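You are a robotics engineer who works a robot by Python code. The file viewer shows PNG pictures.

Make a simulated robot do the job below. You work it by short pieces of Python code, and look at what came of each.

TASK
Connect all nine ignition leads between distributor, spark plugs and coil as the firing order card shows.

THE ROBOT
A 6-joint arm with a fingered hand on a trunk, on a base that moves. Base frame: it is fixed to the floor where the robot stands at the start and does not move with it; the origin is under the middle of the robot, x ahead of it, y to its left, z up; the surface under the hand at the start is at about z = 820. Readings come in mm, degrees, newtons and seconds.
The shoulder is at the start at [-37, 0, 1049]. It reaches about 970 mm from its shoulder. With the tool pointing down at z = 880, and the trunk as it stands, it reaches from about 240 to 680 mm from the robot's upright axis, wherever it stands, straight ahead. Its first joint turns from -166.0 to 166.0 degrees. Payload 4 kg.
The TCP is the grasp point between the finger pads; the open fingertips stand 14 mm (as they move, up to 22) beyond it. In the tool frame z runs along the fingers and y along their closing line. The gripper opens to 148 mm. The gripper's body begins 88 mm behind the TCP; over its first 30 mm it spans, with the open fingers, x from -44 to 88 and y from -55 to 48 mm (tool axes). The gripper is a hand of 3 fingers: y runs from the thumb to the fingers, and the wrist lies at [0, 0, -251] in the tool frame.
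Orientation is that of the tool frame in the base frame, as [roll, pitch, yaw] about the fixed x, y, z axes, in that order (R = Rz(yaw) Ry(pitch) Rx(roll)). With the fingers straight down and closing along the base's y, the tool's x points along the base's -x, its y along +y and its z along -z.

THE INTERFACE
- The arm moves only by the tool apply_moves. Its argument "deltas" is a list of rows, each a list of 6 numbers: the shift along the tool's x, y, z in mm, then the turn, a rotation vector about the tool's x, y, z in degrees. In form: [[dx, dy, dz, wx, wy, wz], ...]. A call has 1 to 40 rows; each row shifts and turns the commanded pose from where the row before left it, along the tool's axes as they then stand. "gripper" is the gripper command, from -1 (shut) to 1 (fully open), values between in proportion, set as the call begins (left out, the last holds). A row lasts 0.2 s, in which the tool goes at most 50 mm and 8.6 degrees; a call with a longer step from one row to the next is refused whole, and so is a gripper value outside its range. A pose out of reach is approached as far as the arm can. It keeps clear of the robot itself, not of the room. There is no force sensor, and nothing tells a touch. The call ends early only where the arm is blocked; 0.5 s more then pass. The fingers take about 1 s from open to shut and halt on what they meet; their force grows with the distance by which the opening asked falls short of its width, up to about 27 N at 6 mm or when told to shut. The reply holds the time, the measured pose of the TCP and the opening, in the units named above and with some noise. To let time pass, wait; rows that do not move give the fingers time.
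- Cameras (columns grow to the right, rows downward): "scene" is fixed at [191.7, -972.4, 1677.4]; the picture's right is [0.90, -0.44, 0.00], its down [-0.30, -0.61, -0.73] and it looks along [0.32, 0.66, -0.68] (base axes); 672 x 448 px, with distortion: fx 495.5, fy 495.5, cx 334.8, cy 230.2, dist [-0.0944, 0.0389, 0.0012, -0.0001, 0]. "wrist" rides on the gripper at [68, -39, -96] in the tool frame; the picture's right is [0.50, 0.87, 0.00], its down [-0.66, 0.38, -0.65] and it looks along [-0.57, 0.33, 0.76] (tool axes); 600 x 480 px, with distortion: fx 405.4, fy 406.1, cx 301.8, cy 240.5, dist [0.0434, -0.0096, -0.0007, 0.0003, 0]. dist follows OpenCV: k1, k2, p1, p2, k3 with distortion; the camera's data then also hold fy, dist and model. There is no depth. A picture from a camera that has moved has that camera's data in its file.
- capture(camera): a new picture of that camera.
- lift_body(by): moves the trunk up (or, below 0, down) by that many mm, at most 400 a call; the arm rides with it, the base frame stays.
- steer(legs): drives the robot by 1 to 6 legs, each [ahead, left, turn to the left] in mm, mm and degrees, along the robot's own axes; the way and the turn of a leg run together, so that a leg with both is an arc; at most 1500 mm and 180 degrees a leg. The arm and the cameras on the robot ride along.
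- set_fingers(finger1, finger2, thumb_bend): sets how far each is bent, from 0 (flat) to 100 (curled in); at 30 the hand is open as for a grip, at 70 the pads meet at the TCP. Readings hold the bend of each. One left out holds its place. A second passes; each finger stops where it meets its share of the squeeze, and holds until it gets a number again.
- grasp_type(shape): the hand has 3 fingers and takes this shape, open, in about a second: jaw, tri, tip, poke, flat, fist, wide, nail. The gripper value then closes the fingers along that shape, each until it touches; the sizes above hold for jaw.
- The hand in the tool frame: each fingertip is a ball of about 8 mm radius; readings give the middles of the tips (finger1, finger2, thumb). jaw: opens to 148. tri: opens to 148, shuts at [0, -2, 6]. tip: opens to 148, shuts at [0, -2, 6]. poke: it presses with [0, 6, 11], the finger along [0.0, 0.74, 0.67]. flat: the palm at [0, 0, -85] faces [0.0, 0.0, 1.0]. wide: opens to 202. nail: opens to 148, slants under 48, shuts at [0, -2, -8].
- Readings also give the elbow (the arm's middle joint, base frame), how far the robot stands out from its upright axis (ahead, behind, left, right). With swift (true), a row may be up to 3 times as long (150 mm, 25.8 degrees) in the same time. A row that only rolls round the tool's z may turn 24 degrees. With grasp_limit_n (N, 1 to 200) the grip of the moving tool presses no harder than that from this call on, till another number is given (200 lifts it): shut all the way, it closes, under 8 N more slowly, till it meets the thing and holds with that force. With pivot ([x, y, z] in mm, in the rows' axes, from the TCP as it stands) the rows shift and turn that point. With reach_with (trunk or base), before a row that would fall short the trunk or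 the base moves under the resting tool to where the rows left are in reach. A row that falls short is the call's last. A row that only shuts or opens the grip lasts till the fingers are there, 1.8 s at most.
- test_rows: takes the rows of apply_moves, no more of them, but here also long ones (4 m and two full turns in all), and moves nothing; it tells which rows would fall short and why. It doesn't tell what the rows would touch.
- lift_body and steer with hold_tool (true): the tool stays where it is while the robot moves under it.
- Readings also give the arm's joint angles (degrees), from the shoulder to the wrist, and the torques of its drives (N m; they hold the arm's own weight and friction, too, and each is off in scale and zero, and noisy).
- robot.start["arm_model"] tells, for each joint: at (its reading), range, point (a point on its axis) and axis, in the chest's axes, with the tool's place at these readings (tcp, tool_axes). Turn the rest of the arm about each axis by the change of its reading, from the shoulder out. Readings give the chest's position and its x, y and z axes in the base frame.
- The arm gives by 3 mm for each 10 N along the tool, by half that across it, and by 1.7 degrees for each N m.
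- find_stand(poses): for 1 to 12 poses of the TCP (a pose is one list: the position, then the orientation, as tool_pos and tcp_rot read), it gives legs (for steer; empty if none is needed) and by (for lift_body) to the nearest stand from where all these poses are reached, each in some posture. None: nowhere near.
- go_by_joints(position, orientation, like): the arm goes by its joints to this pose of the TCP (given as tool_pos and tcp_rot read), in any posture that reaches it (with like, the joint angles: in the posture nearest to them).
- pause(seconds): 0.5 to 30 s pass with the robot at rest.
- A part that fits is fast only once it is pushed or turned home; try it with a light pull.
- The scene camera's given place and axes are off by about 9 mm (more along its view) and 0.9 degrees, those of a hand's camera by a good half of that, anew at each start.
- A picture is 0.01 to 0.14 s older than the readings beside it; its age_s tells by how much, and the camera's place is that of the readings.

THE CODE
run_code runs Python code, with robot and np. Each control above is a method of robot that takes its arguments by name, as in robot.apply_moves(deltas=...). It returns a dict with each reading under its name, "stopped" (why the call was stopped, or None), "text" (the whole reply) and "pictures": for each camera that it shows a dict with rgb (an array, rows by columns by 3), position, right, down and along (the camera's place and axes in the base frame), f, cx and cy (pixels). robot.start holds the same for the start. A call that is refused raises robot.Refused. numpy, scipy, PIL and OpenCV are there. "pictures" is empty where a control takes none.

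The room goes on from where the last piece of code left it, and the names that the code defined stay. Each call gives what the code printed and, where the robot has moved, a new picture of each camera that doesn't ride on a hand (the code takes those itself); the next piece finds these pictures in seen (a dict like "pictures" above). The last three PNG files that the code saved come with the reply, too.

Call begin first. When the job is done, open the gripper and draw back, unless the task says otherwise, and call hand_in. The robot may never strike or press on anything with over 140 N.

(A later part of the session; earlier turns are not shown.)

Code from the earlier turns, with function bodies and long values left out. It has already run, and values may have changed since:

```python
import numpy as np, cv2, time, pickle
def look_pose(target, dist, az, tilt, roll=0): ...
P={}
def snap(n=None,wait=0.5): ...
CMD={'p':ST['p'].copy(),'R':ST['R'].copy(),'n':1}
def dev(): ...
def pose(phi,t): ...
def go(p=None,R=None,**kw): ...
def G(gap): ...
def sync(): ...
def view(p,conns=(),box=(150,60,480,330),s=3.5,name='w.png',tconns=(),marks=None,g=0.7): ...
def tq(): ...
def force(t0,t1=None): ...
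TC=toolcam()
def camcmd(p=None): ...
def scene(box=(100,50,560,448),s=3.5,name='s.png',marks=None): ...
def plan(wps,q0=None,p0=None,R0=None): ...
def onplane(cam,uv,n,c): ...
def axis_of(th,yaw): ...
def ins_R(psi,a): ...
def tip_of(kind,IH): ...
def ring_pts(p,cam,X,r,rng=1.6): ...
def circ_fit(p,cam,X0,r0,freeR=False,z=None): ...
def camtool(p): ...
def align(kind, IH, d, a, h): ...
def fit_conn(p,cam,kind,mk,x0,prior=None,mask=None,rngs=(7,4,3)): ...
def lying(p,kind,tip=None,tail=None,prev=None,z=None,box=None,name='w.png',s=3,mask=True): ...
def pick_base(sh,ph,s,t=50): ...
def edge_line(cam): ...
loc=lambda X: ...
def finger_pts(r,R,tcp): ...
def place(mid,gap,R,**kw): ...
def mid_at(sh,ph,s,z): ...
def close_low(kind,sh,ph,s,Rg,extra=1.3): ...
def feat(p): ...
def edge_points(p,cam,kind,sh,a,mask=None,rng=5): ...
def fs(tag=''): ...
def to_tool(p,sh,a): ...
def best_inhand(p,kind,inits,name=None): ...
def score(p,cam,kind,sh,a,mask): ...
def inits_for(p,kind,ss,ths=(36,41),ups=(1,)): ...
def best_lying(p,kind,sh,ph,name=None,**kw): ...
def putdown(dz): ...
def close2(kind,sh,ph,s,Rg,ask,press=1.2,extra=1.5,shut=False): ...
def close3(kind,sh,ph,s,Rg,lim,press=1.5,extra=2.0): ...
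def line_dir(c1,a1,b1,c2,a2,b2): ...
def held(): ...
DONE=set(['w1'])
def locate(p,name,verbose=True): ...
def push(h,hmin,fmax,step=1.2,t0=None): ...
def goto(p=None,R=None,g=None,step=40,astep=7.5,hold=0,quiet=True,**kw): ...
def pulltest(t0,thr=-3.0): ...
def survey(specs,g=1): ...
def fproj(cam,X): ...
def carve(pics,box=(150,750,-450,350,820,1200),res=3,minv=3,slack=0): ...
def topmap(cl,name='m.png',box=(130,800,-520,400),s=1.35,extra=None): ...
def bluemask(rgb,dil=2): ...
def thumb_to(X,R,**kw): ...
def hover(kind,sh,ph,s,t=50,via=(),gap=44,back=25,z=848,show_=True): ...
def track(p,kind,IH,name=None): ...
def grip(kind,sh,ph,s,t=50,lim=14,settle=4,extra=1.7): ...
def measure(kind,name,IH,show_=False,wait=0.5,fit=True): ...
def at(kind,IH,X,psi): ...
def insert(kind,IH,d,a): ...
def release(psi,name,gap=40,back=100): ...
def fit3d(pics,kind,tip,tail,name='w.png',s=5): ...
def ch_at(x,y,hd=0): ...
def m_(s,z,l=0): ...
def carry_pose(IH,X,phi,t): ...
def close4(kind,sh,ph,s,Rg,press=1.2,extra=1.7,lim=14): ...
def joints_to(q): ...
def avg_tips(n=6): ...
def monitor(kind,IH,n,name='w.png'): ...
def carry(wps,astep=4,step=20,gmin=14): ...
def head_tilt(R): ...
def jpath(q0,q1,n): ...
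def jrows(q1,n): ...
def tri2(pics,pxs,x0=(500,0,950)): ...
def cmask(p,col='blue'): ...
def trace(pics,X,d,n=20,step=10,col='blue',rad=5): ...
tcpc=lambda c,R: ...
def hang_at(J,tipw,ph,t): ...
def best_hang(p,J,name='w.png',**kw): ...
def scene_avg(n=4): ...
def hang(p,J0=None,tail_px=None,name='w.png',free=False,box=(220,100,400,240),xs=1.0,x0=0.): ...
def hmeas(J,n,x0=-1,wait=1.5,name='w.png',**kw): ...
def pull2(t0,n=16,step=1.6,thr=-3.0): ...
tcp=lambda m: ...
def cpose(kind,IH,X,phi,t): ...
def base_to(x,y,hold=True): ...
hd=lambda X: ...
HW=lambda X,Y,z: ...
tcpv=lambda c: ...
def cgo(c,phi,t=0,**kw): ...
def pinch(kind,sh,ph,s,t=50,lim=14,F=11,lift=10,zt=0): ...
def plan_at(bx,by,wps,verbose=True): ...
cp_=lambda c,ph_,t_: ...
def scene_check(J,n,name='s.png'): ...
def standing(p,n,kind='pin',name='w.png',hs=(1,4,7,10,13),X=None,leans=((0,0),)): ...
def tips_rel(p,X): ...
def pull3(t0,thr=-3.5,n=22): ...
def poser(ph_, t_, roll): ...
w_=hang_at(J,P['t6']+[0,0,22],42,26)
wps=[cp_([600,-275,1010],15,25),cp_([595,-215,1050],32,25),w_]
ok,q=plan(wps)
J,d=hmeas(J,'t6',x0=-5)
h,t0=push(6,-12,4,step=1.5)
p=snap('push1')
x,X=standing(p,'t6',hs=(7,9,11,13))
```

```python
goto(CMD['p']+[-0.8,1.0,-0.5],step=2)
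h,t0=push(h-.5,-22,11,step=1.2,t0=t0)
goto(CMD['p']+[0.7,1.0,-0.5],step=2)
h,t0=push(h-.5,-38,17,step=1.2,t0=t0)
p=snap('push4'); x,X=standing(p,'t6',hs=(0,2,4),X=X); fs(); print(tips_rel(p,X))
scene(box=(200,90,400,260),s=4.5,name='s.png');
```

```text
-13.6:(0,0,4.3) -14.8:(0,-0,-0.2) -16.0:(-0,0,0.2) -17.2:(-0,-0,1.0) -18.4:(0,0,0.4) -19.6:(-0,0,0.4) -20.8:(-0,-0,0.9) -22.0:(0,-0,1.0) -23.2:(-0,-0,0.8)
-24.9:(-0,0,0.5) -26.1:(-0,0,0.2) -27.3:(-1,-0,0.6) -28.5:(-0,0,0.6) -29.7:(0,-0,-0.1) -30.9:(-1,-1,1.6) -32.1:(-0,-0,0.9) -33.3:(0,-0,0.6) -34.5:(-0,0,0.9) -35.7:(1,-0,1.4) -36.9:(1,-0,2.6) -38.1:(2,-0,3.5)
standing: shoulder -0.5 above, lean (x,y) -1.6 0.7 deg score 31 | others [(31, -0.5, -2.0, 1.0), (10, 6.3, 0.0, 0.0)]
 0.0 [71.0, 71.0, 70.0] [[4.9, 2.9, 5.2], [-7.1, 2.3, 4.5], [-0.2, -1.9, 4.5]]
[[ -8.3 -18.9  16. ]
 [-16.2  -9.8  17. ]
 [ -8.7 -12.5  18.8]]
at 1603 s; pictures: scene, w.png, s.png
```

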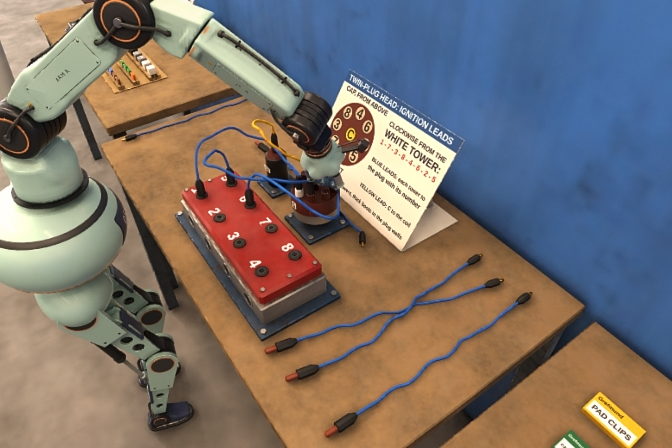

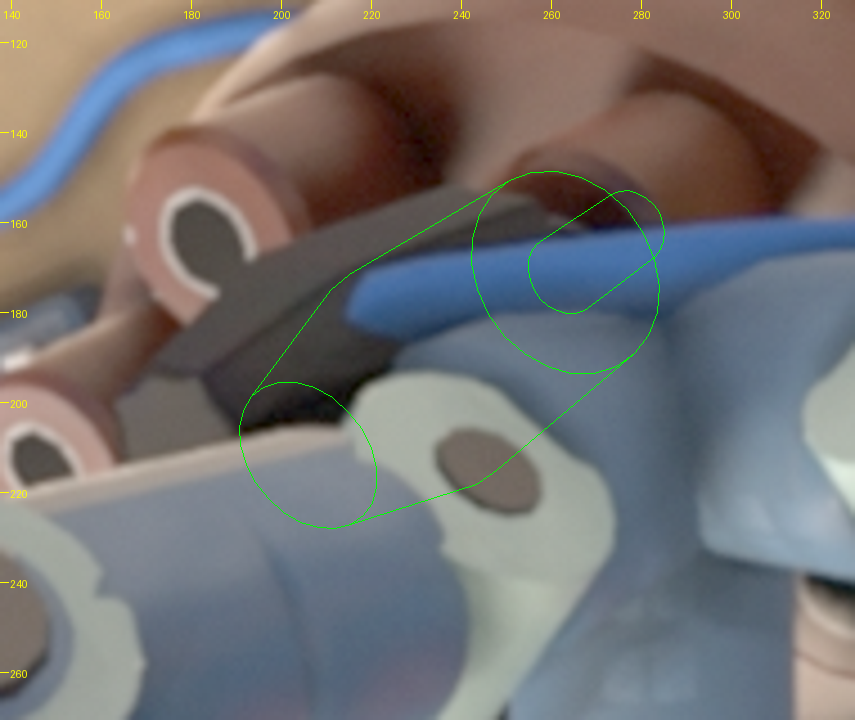

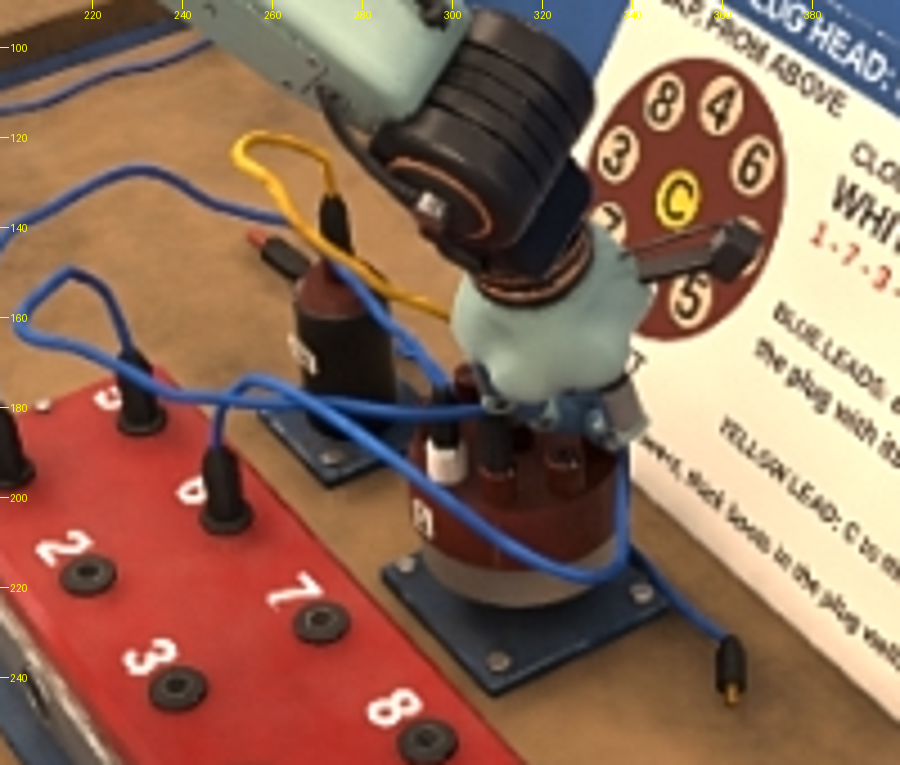

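```python
goto(CMD['p']+[-1,-1.5,12],step=3); goto(CMD['p']+[-2,-2,32],step=5); sync()
p=snap('st',1); x,X=standing(p,'t6',hs=(3,6,9,12),leans=((0,0),(3,-3))); print(tips_rel(p,X))
scene(box=(280,130,370,230),s=8,name='s.png');
```

```text
standing: shoulder 9.1 above, lean (x,y) 4.6 1.1 deg score 63 | others [(63, 9.3, 5.0, 1.0), (63, 9.4, 5.0, 1.0), (63, 9.2, 5.0, 1.0), (59, 8.9, 4.0, 2.0)]
[[-11.4 -22.6  56.7]
 [-18.5 -14.5  56.5]
 [-11.8 -16.1  59.5]]
at 1607 s; pictures: scene, w.png, s.png
```

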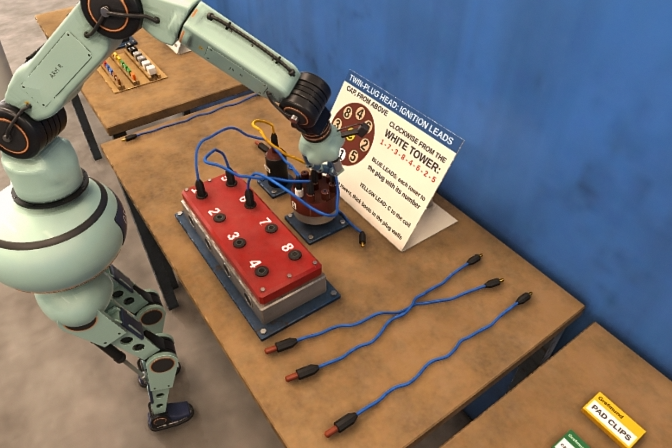

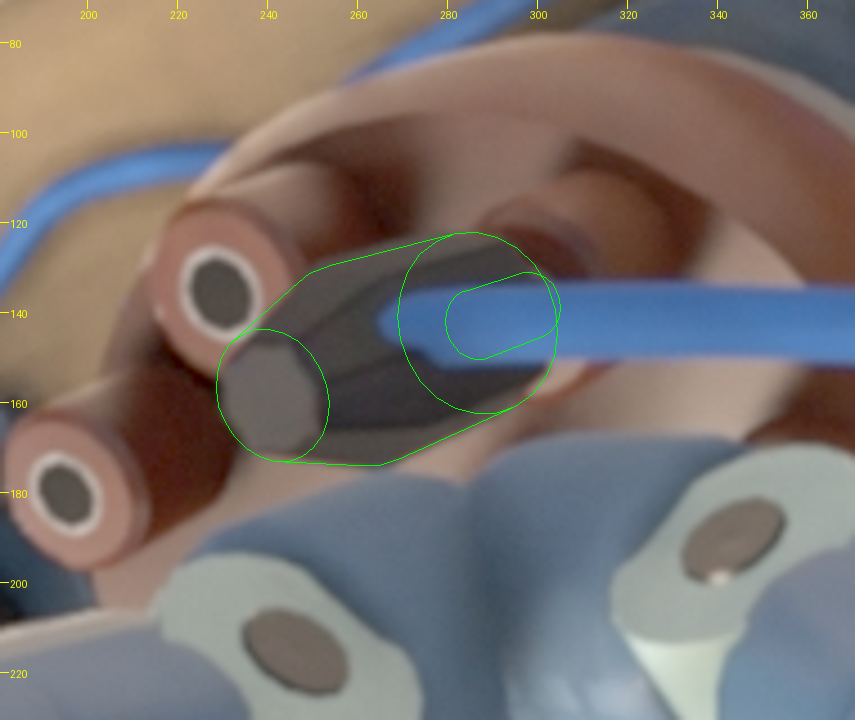

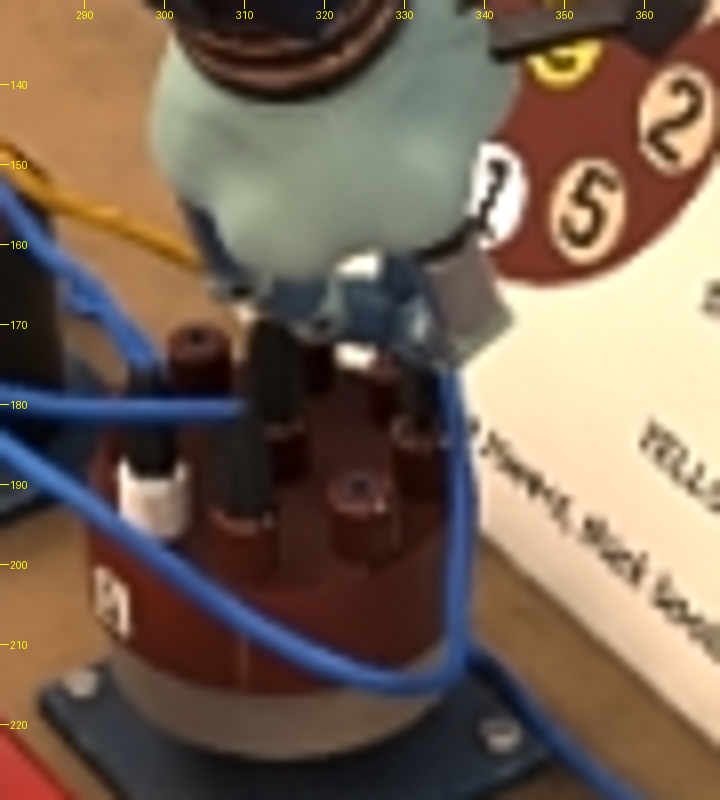

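```python
def press_home(n,X,top,phi,t=4,fmax=17,zmin=24):
    # top: tail position relative to the socket
    R=pose(phi,t); goto(X+np.r_[top[:2],top[2]+17]-R@np.array([0,0,6.]),R,g=-1,step=5,astep=2,grasp_limit_n=27,hold=1)
    e=dev()[0]; goto(CMD['p']-np.r_[e[:2]*0.8,3],hold=1)
    z=top[2]+14; h,t0=push(z,z-14,4,step=1.2)
    goto(CMD['p']+np.r_[-np.array(top[:2])*0.8,-0.4],step=2)
    h,t0=push(h-.4,zmin,fmax,step=1.2,t0=t0); return h,t0
h,t0=press_home('t6',X,np.array([3.5,0.9,44.4]),42)
p=snap('pr'); x,X=standing(p,'t6',hs=(0,2,4,7),X=X); fs(); print(tips_rel(p,X))
scene(box=(280,130,370,230),s=8,name='s.png');
```

```text
55.8:(0,0,0.0) 54.6:(0,0,-0.0) 53.4:(-0,-0,0.1) 52.2:(0,0,-0.2) 51.0:(0,-0,-0.3) 49.8:(0,-0,0.1) 48.6:(-0,0,2.6) 47.4:(0,-0,3.7) 46.2:(-0,-1,3.9) 45.0:(-0,0,4.6)
43.4:(-0,-0,7.5) 42.2:(-0,-0,8.0) 41.0:(-0,-0,10.0) 39.8:(-0,-0,10.5) 38.6:(-1,-0,9.4) 37.4:(-0,-0,8.7) 36.2:(-0,-1,9.5) 35.0:(1,0,10.8) 33.8:(0,0,13.6) 32.6:(-1,1,15.7) 31.4:(-2,1,18.4)
standing: shoulder 2.1 above, lean (x,y) 3.4 3.3 deg score 19 | others [(19, 2.1, 3.0, 3.0), (14, 5.2, 3.0, 3.0), (11, 0.4, 0.0, 0.0)]
 0.0 [71.0, 71.0, 70.0] [[3.4, 3.4, 5.2], [-4.8, 3.0, 4.7], [-0.2, -0.6, 3.9]]
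[[-1.6 -5.8 41.2]
 [-6.8  0.6 41.7]
 [-1.1 -0.5 42.7]]
at 1622 s; pictures: scene, w.png, s.png
```

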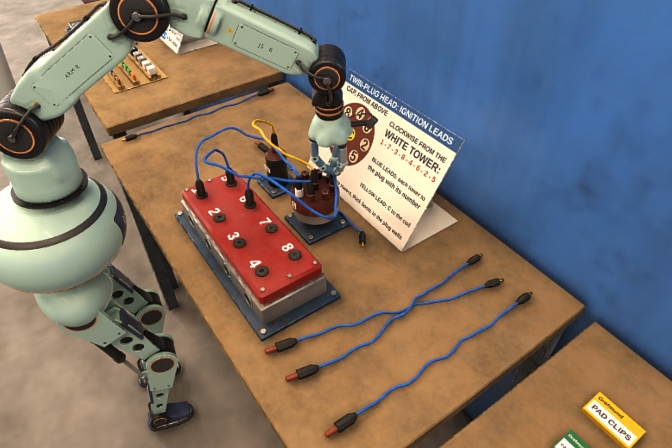

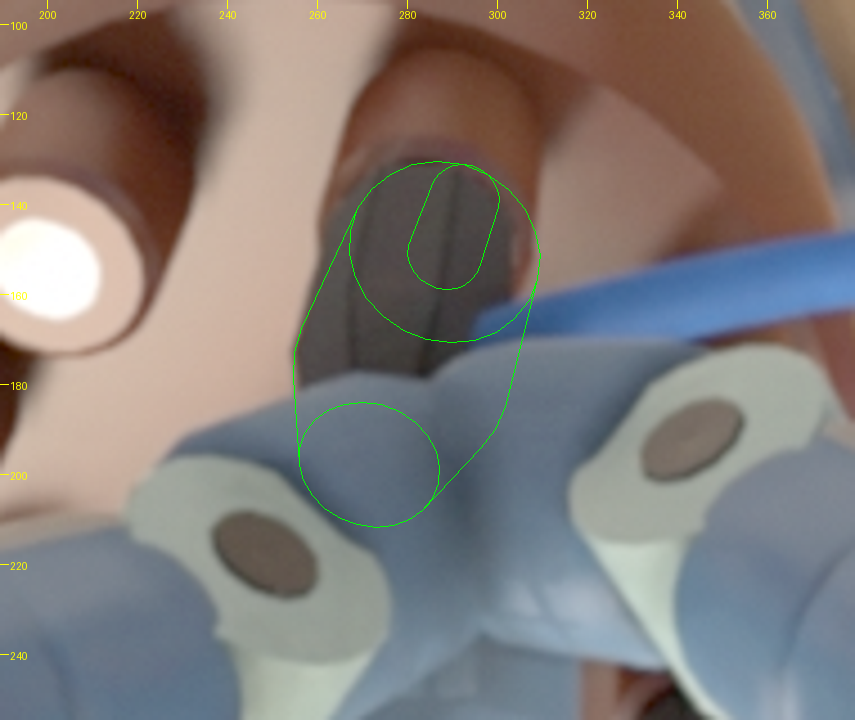

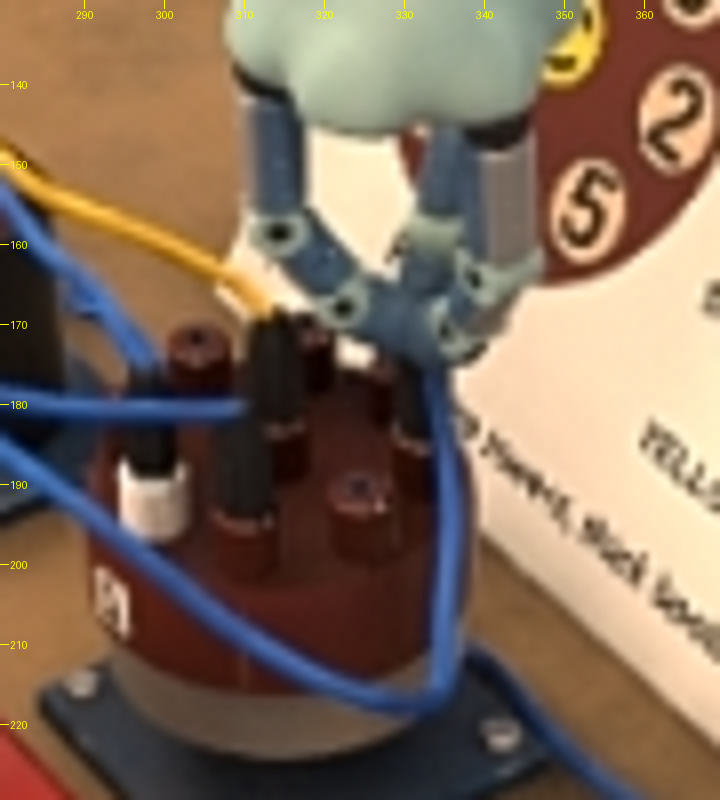

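```python
goto(CMD['p']+[0,0,35],step=5); p=snap('x'); x,X=standing(p,'t6',hs=(0,2,4,7),name=None); DONE.add('t6')
goto(CMD['p']+[0,-20,110],step=15,g=G(40),grasp_limit_n=200); sync()
IHb=(np.array([0.1,-9.1,23.6]),axis_of(38,0))
shb=np.array([337.,-503,829.3]); phb=178
psi=225
seq=[(pick_base(shb,phb,24,48)[0]+[40,0,120],pose(phb,40)),pick_base(shb,phb,24,48),cpose('boot',IHb,[340,-450,960],185,25),cpose('boot',IHb,[400,-320,1020],205,-15),at('boot',IHb,[418,-215,985],psi),at('boot',IHb,P['w7']+[0,0,-32],psi)]
for b in [(0,-300),(-40,-280),(-40,-200),(-60,-350),(0,-200)]: plan_at(*b,seq)
```

```text
no rings
standing: shoulder -2.1 above, lean (x,y) -3.9 0.5 deg score 68 | others [(68, -2.1, -4.0, 1.0), (68, -2.1, -4.0, 1.0), (68, -2.0, -4.0, 0.0)]
(0, -300) margin 5 jump 17 q5 24 78/-10/86/-14 76/-12/81/-11 101/-8/66/-15 126/15/32/-44 139/89/28/-132 142/123/32/-167
(-40, -280) margin 12 jump 15 q5 27 63/-10/93/-16 61/-12/90/-13 91/-8/70/-17 119/15/35/-45 132/82/30/-126 134/112/30/-158
(-40, -200) margin 15 jump 12 q5 34 50/-14/99/-23 47/-16/96/-20 84/-10/73/-24 115/19/38/-59 128/72/37/-127 132/96/34/-153
(-60, -350) margin 15 jump 19 q5 21 64/-6/94/-10 62/-8/90/-9 90/-5/72/-11 116/10/34/-31 129/87/23/-122 130/122/26/-157
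(0, -200) margin 8 jump 12 q5 33 65/-14/91/-22 62/-17/87/-19 93/-11/68/-24 122/21/37/-62 135/74/37/-132 139/101/35/-161
at 1627 s; pictures: scene
```

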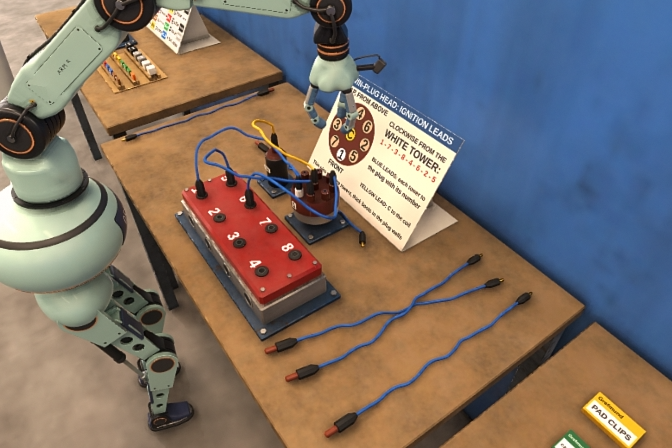

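```python
go([500,-260,1150],pose(110,10)); base_to(-40,-220,hold=False)
print(CMD['p'])
go([430,-500,1050],pose(170,25))
sh,ph=hover('boot',shb,phb,24,t=48,gap=44,back=22,z=852)
```

```text
base [-39.2, -219.2, -0.1] None gap 39.4
[ 458.4  -568.14 1149.82]
path: margin 12 jump 5 min|q5| 94 end [ 25.  70.   0.  47. -16. 103. -21.]
path: margin 14 jump 2 min|q5| 99 end [ 25.  74.   0.  48. -16.  99. -20.]
score 141 lying sh [ 337.51 -506.09  829.3 ] ph 177.5 res 0.24 n 148
at 1638 s; pictures: scene, w.png
```

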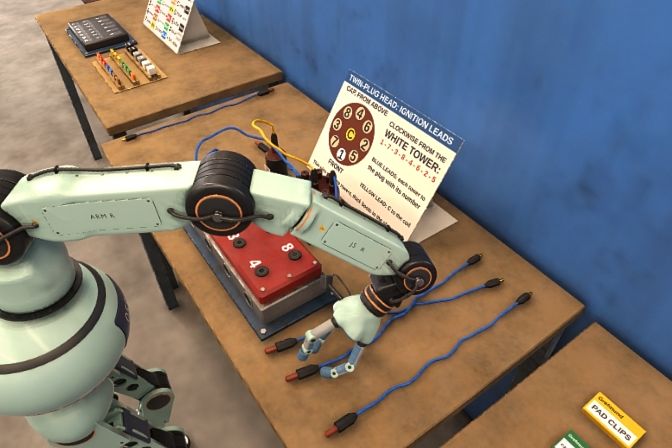

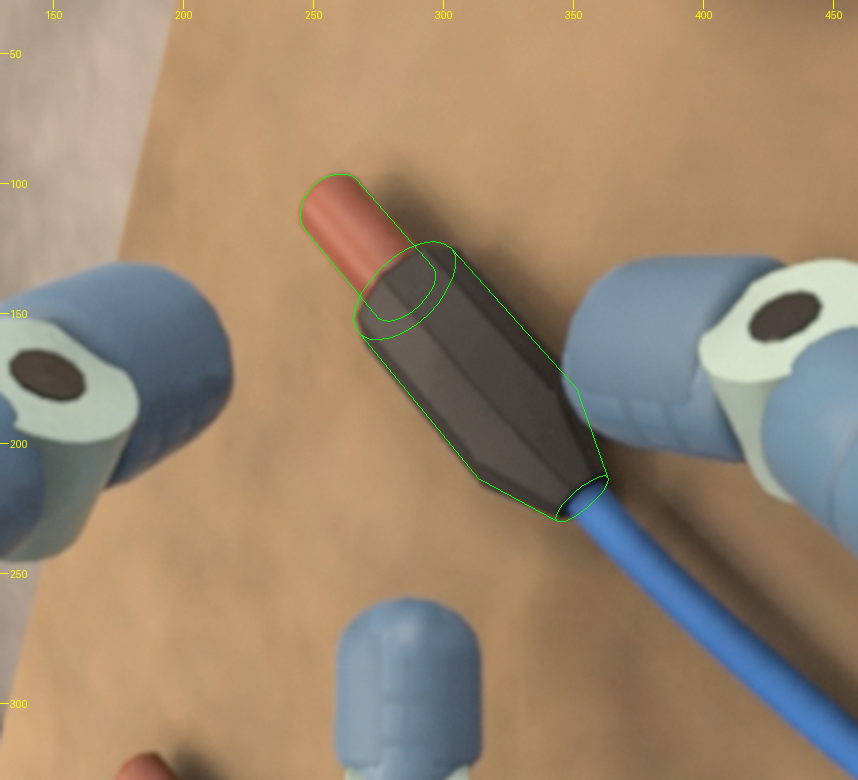

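```python
import inspect
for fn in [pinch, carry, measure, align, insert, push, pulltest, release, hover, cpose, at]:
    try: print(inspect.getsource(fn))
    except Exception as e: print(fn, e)
p=snap('w0',0.5)
scene((0,0,672,448),2,'sc')
print(sh,ph)
```

```text
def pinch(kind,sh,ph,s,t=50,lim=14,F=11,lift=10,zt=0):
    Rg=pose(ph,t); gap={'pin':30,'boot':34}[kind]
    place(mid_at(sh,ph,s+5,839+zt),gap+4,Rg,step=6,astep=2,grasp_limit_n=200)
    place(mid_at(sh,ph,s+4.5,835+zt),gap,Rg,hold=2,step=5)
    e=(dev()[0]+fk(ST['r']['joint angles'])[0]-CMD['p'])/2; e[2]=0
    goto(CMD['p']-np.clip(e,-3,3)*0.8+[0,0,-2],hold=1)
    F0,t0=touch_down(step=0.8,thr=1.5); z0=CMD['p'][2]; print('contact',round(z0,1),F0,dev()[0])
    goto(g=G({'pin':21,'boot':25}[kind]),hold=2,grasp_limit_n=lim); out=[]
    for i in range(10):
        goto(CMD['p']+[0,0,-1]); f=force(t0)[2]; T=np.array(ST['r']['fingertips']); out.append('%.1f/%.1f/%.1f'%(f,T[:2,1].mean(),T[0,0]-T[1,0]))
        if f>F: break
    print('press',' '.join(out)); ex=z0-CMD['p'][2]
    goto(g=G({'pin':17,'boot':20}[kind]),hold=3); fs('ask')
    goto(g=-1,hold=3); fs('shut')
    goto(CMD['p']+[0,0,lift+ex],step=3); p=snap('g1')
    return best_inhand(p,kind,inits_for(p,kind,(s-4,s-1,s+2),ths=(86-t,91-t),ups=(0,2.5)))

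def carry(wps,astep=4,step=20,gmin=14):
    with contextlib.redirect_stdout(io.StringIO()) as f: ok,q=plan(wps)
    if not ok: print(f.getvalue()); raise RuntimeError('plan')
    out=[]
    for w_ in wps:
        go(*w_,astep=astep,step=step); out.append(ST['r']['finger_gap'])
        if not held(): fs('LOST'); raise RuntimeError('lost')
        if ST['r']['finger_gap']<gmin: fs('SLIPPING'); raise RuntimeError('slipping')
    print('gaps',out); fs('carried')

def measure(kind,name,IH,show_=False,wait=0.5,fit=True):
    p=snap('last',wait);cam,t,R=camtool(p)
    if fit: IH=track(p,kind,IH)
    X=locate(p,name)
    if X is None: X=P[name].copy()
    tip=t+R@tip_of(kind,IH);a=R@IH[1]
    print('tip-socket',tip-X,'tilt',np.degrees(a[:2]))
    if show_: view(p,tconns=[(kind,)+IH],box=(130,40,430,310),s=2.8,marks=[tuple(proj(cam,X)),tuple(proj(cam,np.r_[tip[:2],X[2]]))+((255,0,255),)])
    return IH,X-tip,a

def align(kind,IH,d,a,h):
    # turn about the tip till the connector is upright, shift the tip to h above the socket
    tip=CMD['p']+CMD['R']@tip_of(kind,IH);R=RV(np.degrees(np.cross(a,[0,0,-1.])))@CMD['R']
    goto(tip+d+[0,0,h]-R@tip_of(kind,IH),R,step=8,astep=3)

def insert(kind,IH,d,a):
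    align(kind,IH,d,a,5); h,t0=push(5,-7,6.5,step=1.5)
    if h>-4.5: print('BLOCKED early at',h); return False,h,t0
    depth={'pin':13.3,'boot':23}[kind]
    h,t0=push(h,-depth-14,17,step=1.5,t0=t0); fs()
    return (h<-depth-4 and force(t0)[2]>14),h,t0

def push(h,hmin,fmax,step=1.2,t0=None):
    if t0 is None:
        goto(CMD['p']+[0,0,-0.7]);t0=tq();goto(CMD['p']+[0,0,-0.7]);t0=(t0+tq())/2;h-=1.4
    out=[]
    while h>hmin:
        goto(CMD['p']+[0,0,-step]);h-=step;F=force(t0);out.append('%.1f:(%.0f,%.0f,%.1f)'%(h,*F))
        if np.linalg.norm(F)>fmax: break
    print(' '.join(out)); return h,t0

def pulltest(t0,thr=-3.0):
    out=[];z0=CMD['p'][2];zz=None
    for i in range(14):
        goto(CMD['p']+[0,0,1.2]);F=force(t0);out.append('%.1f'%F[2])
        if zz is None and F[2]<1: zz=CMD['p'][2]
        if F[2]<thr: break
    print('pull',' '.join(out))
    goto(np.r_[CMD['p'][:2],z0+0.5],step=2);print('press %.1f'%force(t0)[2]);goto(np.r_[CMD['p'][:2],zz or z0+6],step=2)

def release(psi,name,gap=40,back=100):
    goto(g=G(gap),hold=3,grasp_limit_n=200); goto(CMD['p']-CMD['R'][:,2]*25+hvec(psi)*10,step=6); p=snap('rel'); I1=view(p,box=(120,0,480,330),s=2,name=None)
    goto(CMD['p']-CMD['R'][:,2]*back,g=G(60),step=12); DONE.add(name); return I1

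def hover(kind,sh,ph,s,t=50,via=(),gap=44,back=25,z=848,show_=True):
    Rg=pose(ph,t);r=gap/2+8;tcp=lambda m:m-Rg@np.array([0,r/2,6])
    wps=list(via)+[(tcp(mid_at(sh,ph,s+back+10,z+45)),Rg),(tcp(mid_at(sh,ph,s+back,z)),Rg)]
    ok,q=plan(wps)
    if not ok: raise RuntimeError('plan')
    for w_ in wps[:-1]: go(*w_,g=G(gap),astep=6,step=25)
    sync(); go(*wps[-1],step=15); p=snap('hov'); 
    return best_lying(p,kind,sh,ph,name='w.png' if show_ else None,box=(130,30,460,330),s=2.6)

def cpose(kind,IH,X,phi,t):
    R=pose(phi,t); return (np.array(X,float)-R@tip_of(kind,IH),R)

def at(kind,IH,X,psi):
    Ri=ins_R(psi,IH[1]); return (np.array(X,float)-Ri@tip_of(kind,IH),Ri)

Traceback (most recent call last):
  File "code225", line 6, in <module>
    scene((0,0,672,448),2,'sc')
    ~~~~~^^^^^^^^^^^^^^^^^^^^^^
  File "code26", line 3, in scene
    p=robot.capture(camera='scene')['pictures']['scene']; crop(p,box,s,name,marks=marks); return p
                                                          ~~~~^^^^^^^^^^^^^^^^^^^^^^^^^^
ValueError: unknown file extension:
at 1638 s; pictures: scene
```

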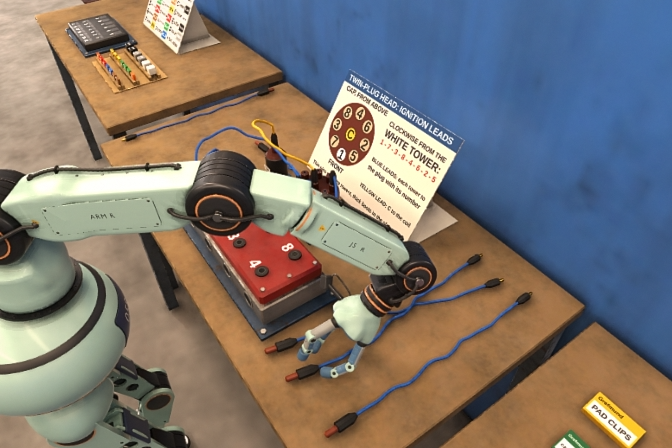

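```python
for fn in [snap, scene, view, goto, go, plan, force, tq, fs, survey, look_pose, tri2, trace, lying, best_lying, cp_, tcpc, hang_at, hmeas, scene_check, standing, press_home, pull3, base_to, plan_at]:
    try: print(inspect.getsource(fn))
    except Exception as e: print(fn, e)
print(sh,ph)
IH=pinch('boot',sh,ph,23,t=48,lim=20,F=7)
print(IH)
```

```text
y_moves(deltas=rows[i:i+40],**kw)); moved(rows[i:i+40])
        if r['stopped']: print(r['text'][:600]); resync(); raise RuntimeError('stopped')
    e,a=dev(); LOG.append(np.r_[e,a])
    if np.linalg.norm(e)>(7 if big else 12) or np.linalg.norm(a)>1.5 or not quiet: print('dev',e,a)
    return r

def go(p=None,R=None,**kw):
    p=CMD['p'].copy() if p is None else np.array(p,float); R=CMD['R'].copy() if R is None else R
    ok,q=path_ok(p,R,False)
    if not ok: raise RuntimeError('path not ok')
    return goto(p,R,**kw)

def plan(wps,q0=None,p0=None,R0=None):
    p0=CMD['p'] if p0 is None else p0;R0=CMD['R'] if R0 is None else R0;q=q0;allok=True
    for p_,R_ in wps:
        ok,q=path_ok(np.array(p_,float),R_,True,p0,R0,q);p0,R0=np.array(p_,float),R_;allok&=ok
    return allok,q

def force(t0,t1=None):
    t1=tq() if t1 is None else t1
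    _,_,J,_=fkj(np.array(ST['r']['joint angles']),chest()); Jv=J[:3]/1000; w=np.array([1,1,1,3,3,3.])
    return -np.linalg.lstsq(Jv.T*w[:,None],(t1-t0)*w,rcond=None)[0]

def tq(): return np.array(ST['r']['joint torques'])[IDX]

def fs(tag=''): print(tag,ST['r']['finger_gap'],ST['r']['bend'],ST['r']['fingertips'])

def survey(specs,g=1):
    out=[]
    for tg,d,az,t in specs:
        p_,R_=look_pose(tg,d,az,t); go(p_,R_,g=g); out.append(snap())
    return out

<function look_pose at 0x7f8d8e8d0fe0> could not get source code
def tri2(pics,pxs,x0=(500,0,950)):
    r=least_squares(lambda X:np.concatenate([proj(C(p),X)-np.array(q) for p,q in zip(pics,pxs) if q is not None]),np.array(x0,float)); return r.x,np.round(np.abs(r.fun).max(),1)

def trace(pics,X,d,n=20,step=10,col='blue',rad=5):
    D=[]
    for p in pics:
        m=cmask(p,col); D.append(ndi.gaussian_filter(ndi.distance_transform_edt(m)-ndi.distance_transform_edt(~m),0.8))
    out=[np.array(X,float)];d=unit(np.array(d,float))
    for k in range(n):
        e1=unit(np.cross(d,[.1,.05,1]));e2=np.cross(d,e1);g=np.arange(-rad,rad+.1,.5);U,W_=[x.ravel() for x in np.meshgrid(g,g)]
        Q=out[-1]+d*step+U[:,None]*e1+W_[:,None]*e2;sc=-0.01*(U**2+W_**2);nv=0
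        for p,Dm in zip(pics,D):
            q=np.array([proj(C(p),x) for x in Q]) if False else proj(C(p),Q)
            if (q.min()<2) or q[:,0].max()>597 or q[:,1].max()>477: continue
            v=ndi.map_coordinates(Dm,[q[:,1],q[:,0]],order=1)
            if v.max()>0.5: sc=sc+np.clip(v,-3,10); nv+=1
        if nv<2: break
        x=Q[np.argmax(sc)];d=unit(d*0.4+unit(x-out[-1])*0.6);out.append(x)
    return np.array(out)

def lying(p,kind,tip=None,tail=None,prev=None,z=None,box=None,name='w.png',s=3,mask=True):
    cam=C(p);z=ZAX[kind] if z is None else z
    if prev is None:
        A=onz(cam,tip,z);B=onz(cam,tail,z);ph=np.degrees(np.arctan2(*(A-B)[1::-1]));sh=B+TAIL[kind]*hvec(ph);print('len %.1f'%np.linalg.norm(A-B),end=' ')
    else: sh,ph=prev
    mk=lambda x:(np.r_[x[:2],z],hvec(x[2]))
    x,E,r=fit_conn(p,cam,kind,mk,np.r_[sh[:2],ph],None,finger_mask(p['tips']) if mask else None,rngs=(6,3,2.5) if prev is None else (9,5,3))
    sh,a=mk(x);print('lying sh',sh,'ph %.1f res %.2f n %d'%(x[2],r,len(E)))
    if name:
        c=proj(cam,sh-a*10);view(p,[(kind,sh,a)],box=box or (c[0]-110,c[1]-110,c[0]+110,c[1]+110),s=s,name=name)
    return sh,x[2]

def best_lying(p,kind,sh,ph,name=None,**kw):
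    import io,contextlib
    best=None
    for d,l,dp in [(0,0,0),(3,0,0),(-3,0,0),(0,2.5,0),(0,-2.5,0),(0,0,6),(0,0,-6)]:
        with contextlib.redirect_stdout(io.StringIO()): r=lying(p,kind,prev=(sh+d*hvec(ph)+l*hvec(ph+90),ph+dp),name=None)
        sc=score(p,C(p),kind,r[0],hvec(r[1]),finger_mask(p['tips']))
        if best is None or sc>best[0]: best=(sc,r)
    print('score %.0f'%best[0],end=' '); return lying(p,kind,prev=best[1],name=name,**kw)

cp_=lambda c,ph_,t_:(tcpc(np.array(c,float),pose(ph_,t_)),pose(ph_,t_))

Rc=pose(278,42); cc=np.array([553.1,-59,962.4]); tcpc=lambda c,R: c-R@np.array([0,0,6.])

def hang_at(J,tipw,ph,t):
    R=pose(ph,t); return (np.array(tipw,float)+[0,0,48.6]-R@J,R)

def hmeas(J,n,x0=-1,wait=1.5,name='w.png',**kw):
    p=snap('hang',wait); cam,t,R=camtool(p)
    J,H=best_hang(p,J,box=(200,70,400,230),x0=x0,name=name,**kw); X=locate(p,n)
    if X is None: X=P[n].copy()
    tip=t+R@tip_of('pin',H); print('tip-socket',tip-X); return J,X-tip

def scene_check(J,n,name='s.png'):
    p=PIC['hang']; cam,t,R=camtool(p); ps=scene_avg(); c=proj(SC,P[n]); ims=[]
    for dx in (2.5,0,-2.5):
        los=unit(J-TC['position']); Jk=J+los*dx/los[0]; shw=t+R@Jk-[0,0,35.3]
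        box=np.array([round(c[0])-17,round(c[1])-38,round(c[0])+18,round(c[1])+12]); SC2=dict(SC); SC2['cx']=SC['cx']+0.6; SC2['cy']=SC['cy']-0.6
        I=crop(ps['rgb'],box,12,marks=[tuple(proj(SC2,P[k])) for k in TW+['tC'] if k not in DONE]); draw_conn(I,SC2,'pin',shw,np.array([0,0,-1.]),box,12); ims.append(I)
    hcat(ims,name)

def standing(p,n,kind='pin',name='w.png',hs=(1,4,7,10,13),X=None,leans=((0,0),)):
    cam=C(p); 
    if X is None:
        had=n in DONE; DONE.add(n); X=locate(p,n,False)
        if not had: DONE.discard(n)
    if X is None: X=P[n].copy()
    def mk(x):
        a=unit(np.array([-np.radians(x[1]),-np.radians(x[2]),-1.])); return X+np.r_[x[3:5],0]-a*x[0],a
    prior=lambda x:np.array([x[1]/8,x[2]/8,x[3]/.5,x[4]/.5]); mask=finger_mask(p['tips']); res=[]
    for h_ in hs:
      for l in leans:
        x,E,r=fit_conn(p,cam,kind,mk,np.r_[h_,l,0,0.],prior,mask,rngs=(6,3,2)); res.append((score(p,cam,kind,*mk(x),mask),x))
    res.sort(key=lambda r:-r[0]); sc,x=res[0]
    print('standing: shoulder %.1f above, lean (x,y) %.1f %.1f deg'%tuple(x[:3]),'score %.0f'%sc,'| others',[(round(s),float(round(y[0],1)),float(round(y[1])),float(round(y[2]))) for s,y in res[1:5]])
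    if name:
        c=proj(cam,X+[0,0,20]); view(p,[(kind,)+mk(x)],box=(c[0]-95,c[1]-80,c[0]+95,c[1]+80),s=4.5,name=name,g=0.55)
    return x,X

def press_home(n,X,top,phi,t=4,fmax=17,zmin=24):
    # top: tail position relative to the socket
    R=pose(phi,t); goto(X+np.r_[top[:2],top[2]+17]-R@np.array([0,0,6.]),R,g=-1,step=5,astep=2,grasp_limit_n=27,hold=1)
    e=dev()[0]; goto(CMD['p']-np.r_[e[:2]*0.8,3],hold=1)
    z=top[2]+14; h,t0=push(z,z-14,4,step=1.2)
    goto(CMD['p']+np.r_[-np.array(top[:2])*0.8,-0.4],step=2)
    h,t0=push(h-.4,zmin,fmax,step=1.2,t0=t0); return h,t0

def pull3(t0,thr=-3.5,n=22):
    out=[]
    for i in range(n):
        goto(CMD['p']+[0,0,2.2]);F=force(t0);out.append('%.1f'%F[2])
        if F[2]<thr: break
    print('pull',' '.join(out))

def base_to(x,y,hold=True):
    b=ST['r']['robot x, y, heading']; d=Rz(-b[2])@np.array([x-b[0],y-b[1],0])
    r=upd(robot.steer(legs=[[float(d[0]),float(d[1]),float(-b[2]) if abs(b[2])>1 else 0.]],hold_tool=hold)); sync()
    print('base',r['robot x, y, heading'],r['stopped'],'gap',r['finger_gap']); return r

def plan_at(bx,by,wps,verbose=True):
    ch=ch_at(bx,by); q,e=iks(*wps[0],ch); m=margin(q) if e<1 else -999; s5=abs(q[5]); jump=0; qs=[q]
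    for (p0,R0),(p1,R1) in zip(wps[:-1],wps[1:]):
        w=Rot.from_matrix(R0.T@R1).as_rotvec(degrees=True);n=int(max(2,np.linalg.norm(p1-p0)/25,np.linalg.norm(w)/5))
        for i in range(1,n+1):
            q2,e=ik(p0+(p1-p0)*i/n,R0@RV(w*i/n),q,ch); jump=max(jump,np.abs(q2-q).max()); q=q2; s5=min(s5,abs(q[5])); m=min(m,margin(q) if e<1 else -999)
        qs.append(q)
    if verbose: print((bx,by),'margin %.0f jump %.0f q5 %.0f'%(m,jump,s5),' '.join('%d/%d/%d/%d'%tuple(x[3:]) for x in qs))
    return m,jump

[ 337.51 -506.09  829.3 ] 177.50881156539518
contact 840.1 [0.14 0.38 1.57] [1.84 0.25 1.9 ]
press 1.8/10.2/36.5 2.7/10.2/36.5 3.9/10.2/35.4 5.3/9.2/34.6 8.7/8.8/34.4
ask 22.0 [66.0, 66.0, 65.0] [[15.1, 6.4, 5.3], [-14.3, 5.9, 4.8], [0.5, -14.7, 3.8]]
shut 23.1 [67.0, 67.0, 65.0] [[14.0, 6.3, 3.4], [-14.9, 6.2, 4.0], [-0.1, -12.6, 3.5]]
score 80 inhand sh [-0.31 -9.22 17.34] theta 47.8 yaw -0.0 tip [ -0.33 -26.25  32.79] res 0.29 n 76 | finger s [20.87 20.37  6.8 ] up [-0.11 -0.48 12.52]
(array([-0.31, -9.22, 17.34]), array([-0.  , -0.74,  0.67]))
at 1653 s; pictures: scene
```

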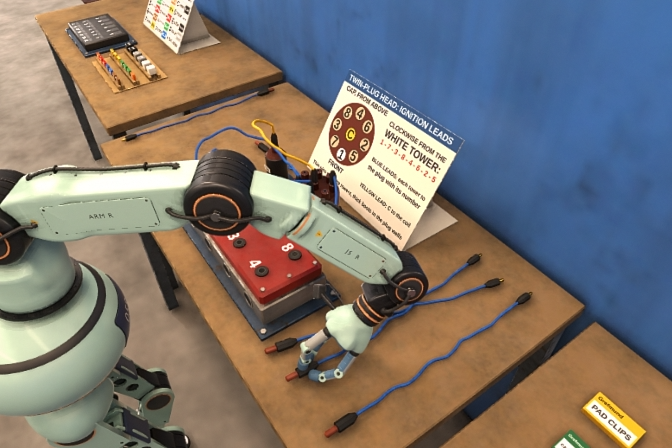

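```python
psi=225
carry([cpose('boot',IH,[340,-480,900],180,40),cpose('boot',IH,[340,-450,960],185,25),cpose('boot',IH,[400,-320,1020],205,-15),at('boot',IH,[418,-215,985],psi)],astep=2.5,step=12)
p=snap('a',0.8); view(p,name='w.png',s=1.6); scene((180,90,560,400),3,'s.png')
```

```text
gaps [21.7, 21.6, 21.0, 20.6]
carried 20.6 [67.0, 67.0, 65.0] [[14.0, 6.2, 4.1], [-15.3, 7.3, 3.5], [0.0, -12.6, 4.1]]
at 1666 s; pictures: scene, w.png, s.png
```

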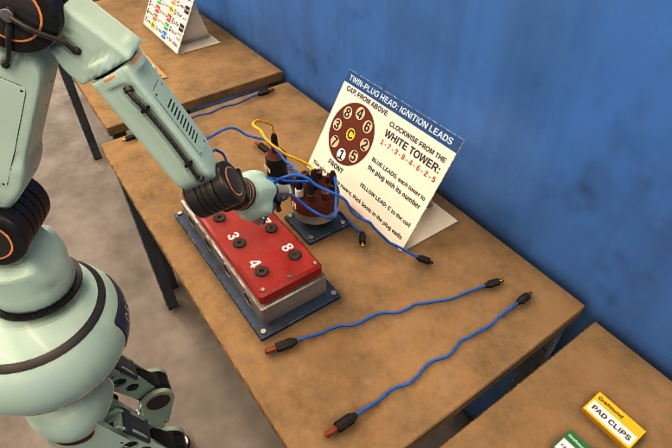

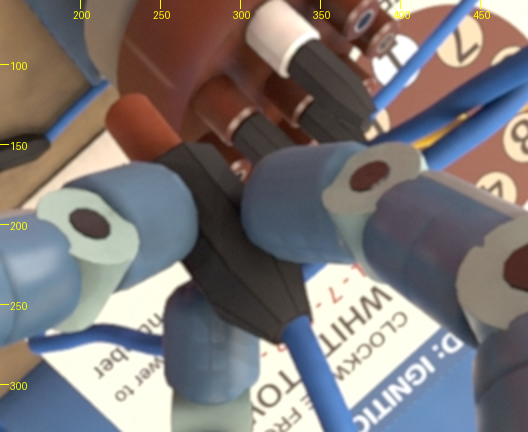

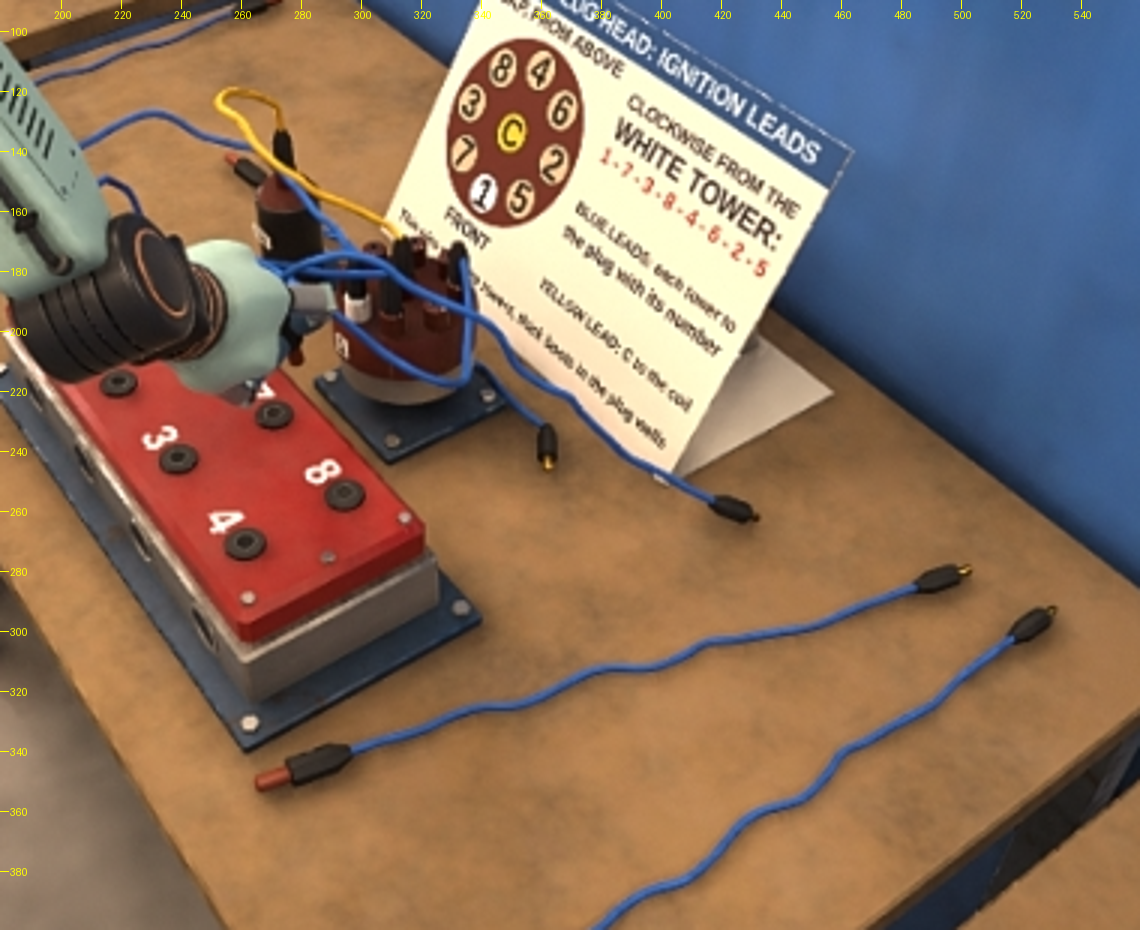

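```python
IH=track(snap('a',0.5),'boot',IH)
carry([at('boot',IH,P['w7']+[0,0,18],psi)],astep=2.5,step=8)
IH,d,a=measure('boot','w7',IH,True); print(d,a); scene((180,90,560,400),3,'s.png')
```

```text
track score 79 theta 40.7 yaw 0.1 tip [ -0.29 -23.13  38.52] s [22.19 23.42  9.96] up [ 0.2  -0.24 14.46]
gaps [21.2]
carried 21.2 [67.0, 67.0, 65.0] [[14.0, 6.2, 4.1], [-13.2, 6.8, 4.4], [0.0, -12.6, 4.1]]
track score 91 theta 40.1 yaw -0.1 tip [  0.19 -23.27  37.94] s [21.88 22.01  9.75] up [-0.72 -1.37 13.66]
rings [('w7', np.float64(6.76))] off [-0.91 -0.82 -0.5 ] rms 0.18
tip-socket [ 0.47  1.15 19.95] tilt [0.74 0.17]
[ -0.47  -1.15 -19.95] [ 0.01  0.   -1.  ]
at 1669 s; pictures: scene, w.png, s.png
```

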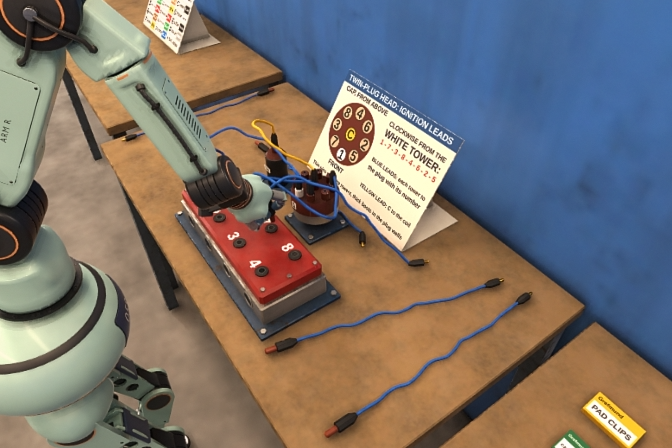

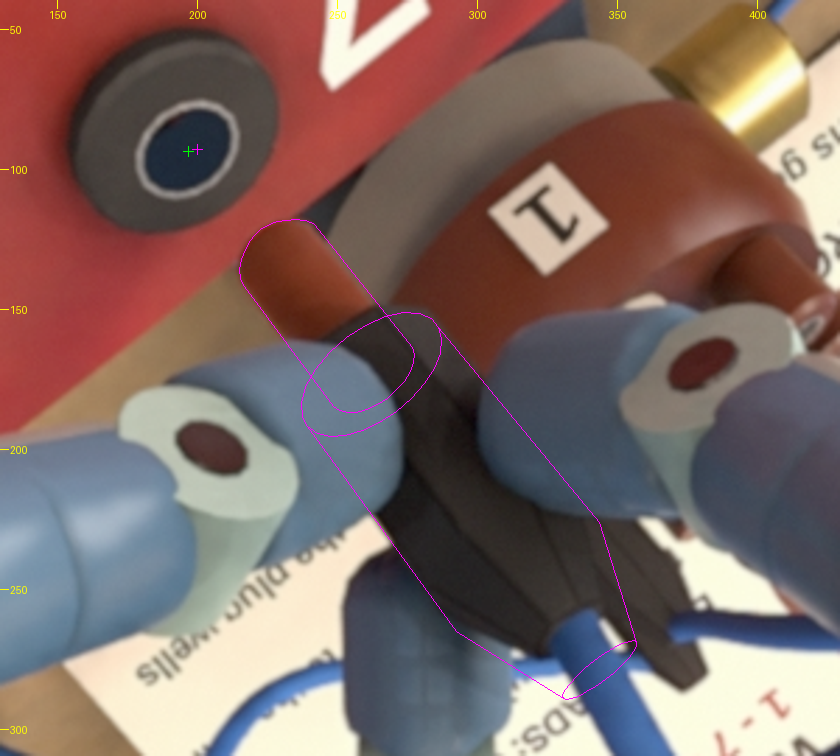

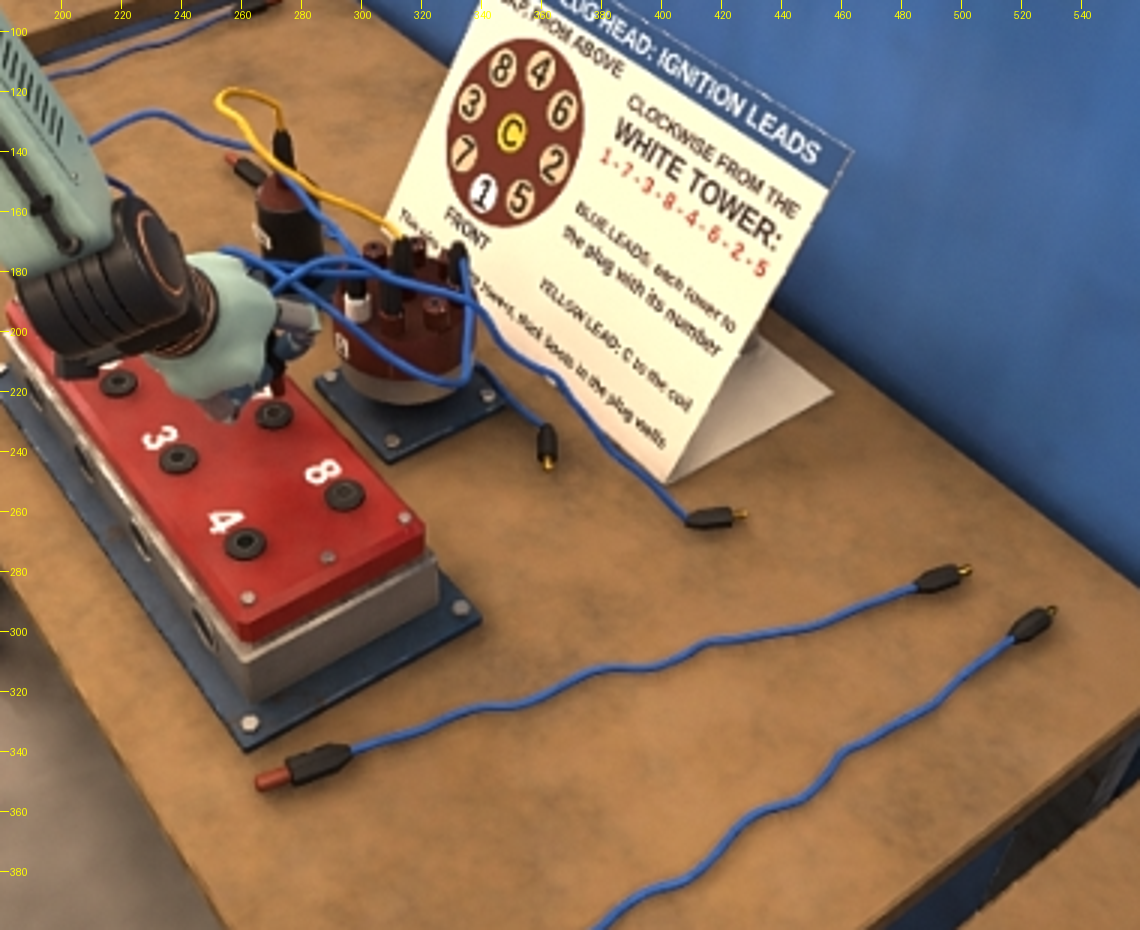

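```python
align('boot',IH,d,a,9); IH,d,a=measure('boot','w7',IH,False)
ok,h,t0=insert('boot',IH,d,a); print(ok,h)
if ok: pulltest(t0)
p=snap('a',0.5); view(p,box=(130,40,430,310),s=2.8,name='w.png')
```

```text
track score 81 theta 40.1 yaw -0.0 tip [  0.21 -23.25  37.95] s [21.86 22.01  9.76] up [-0.75 -1.4  13.64]
rings [('w7', np.float64(6.72))] off [-0.69 -0.13 -0.87] rms 0.23
tip-socket [-0.24  0.34  9.69] tilt [0.07 0.04]
2.1:(0,0,3.0) 0.6:(1,1,5.4) -0.9:(-0,0,9.2)
BLOCKED early at -0.8999999999999999
False -0.8999999999999999
at 1676 s; pictures: scene, w.png
```

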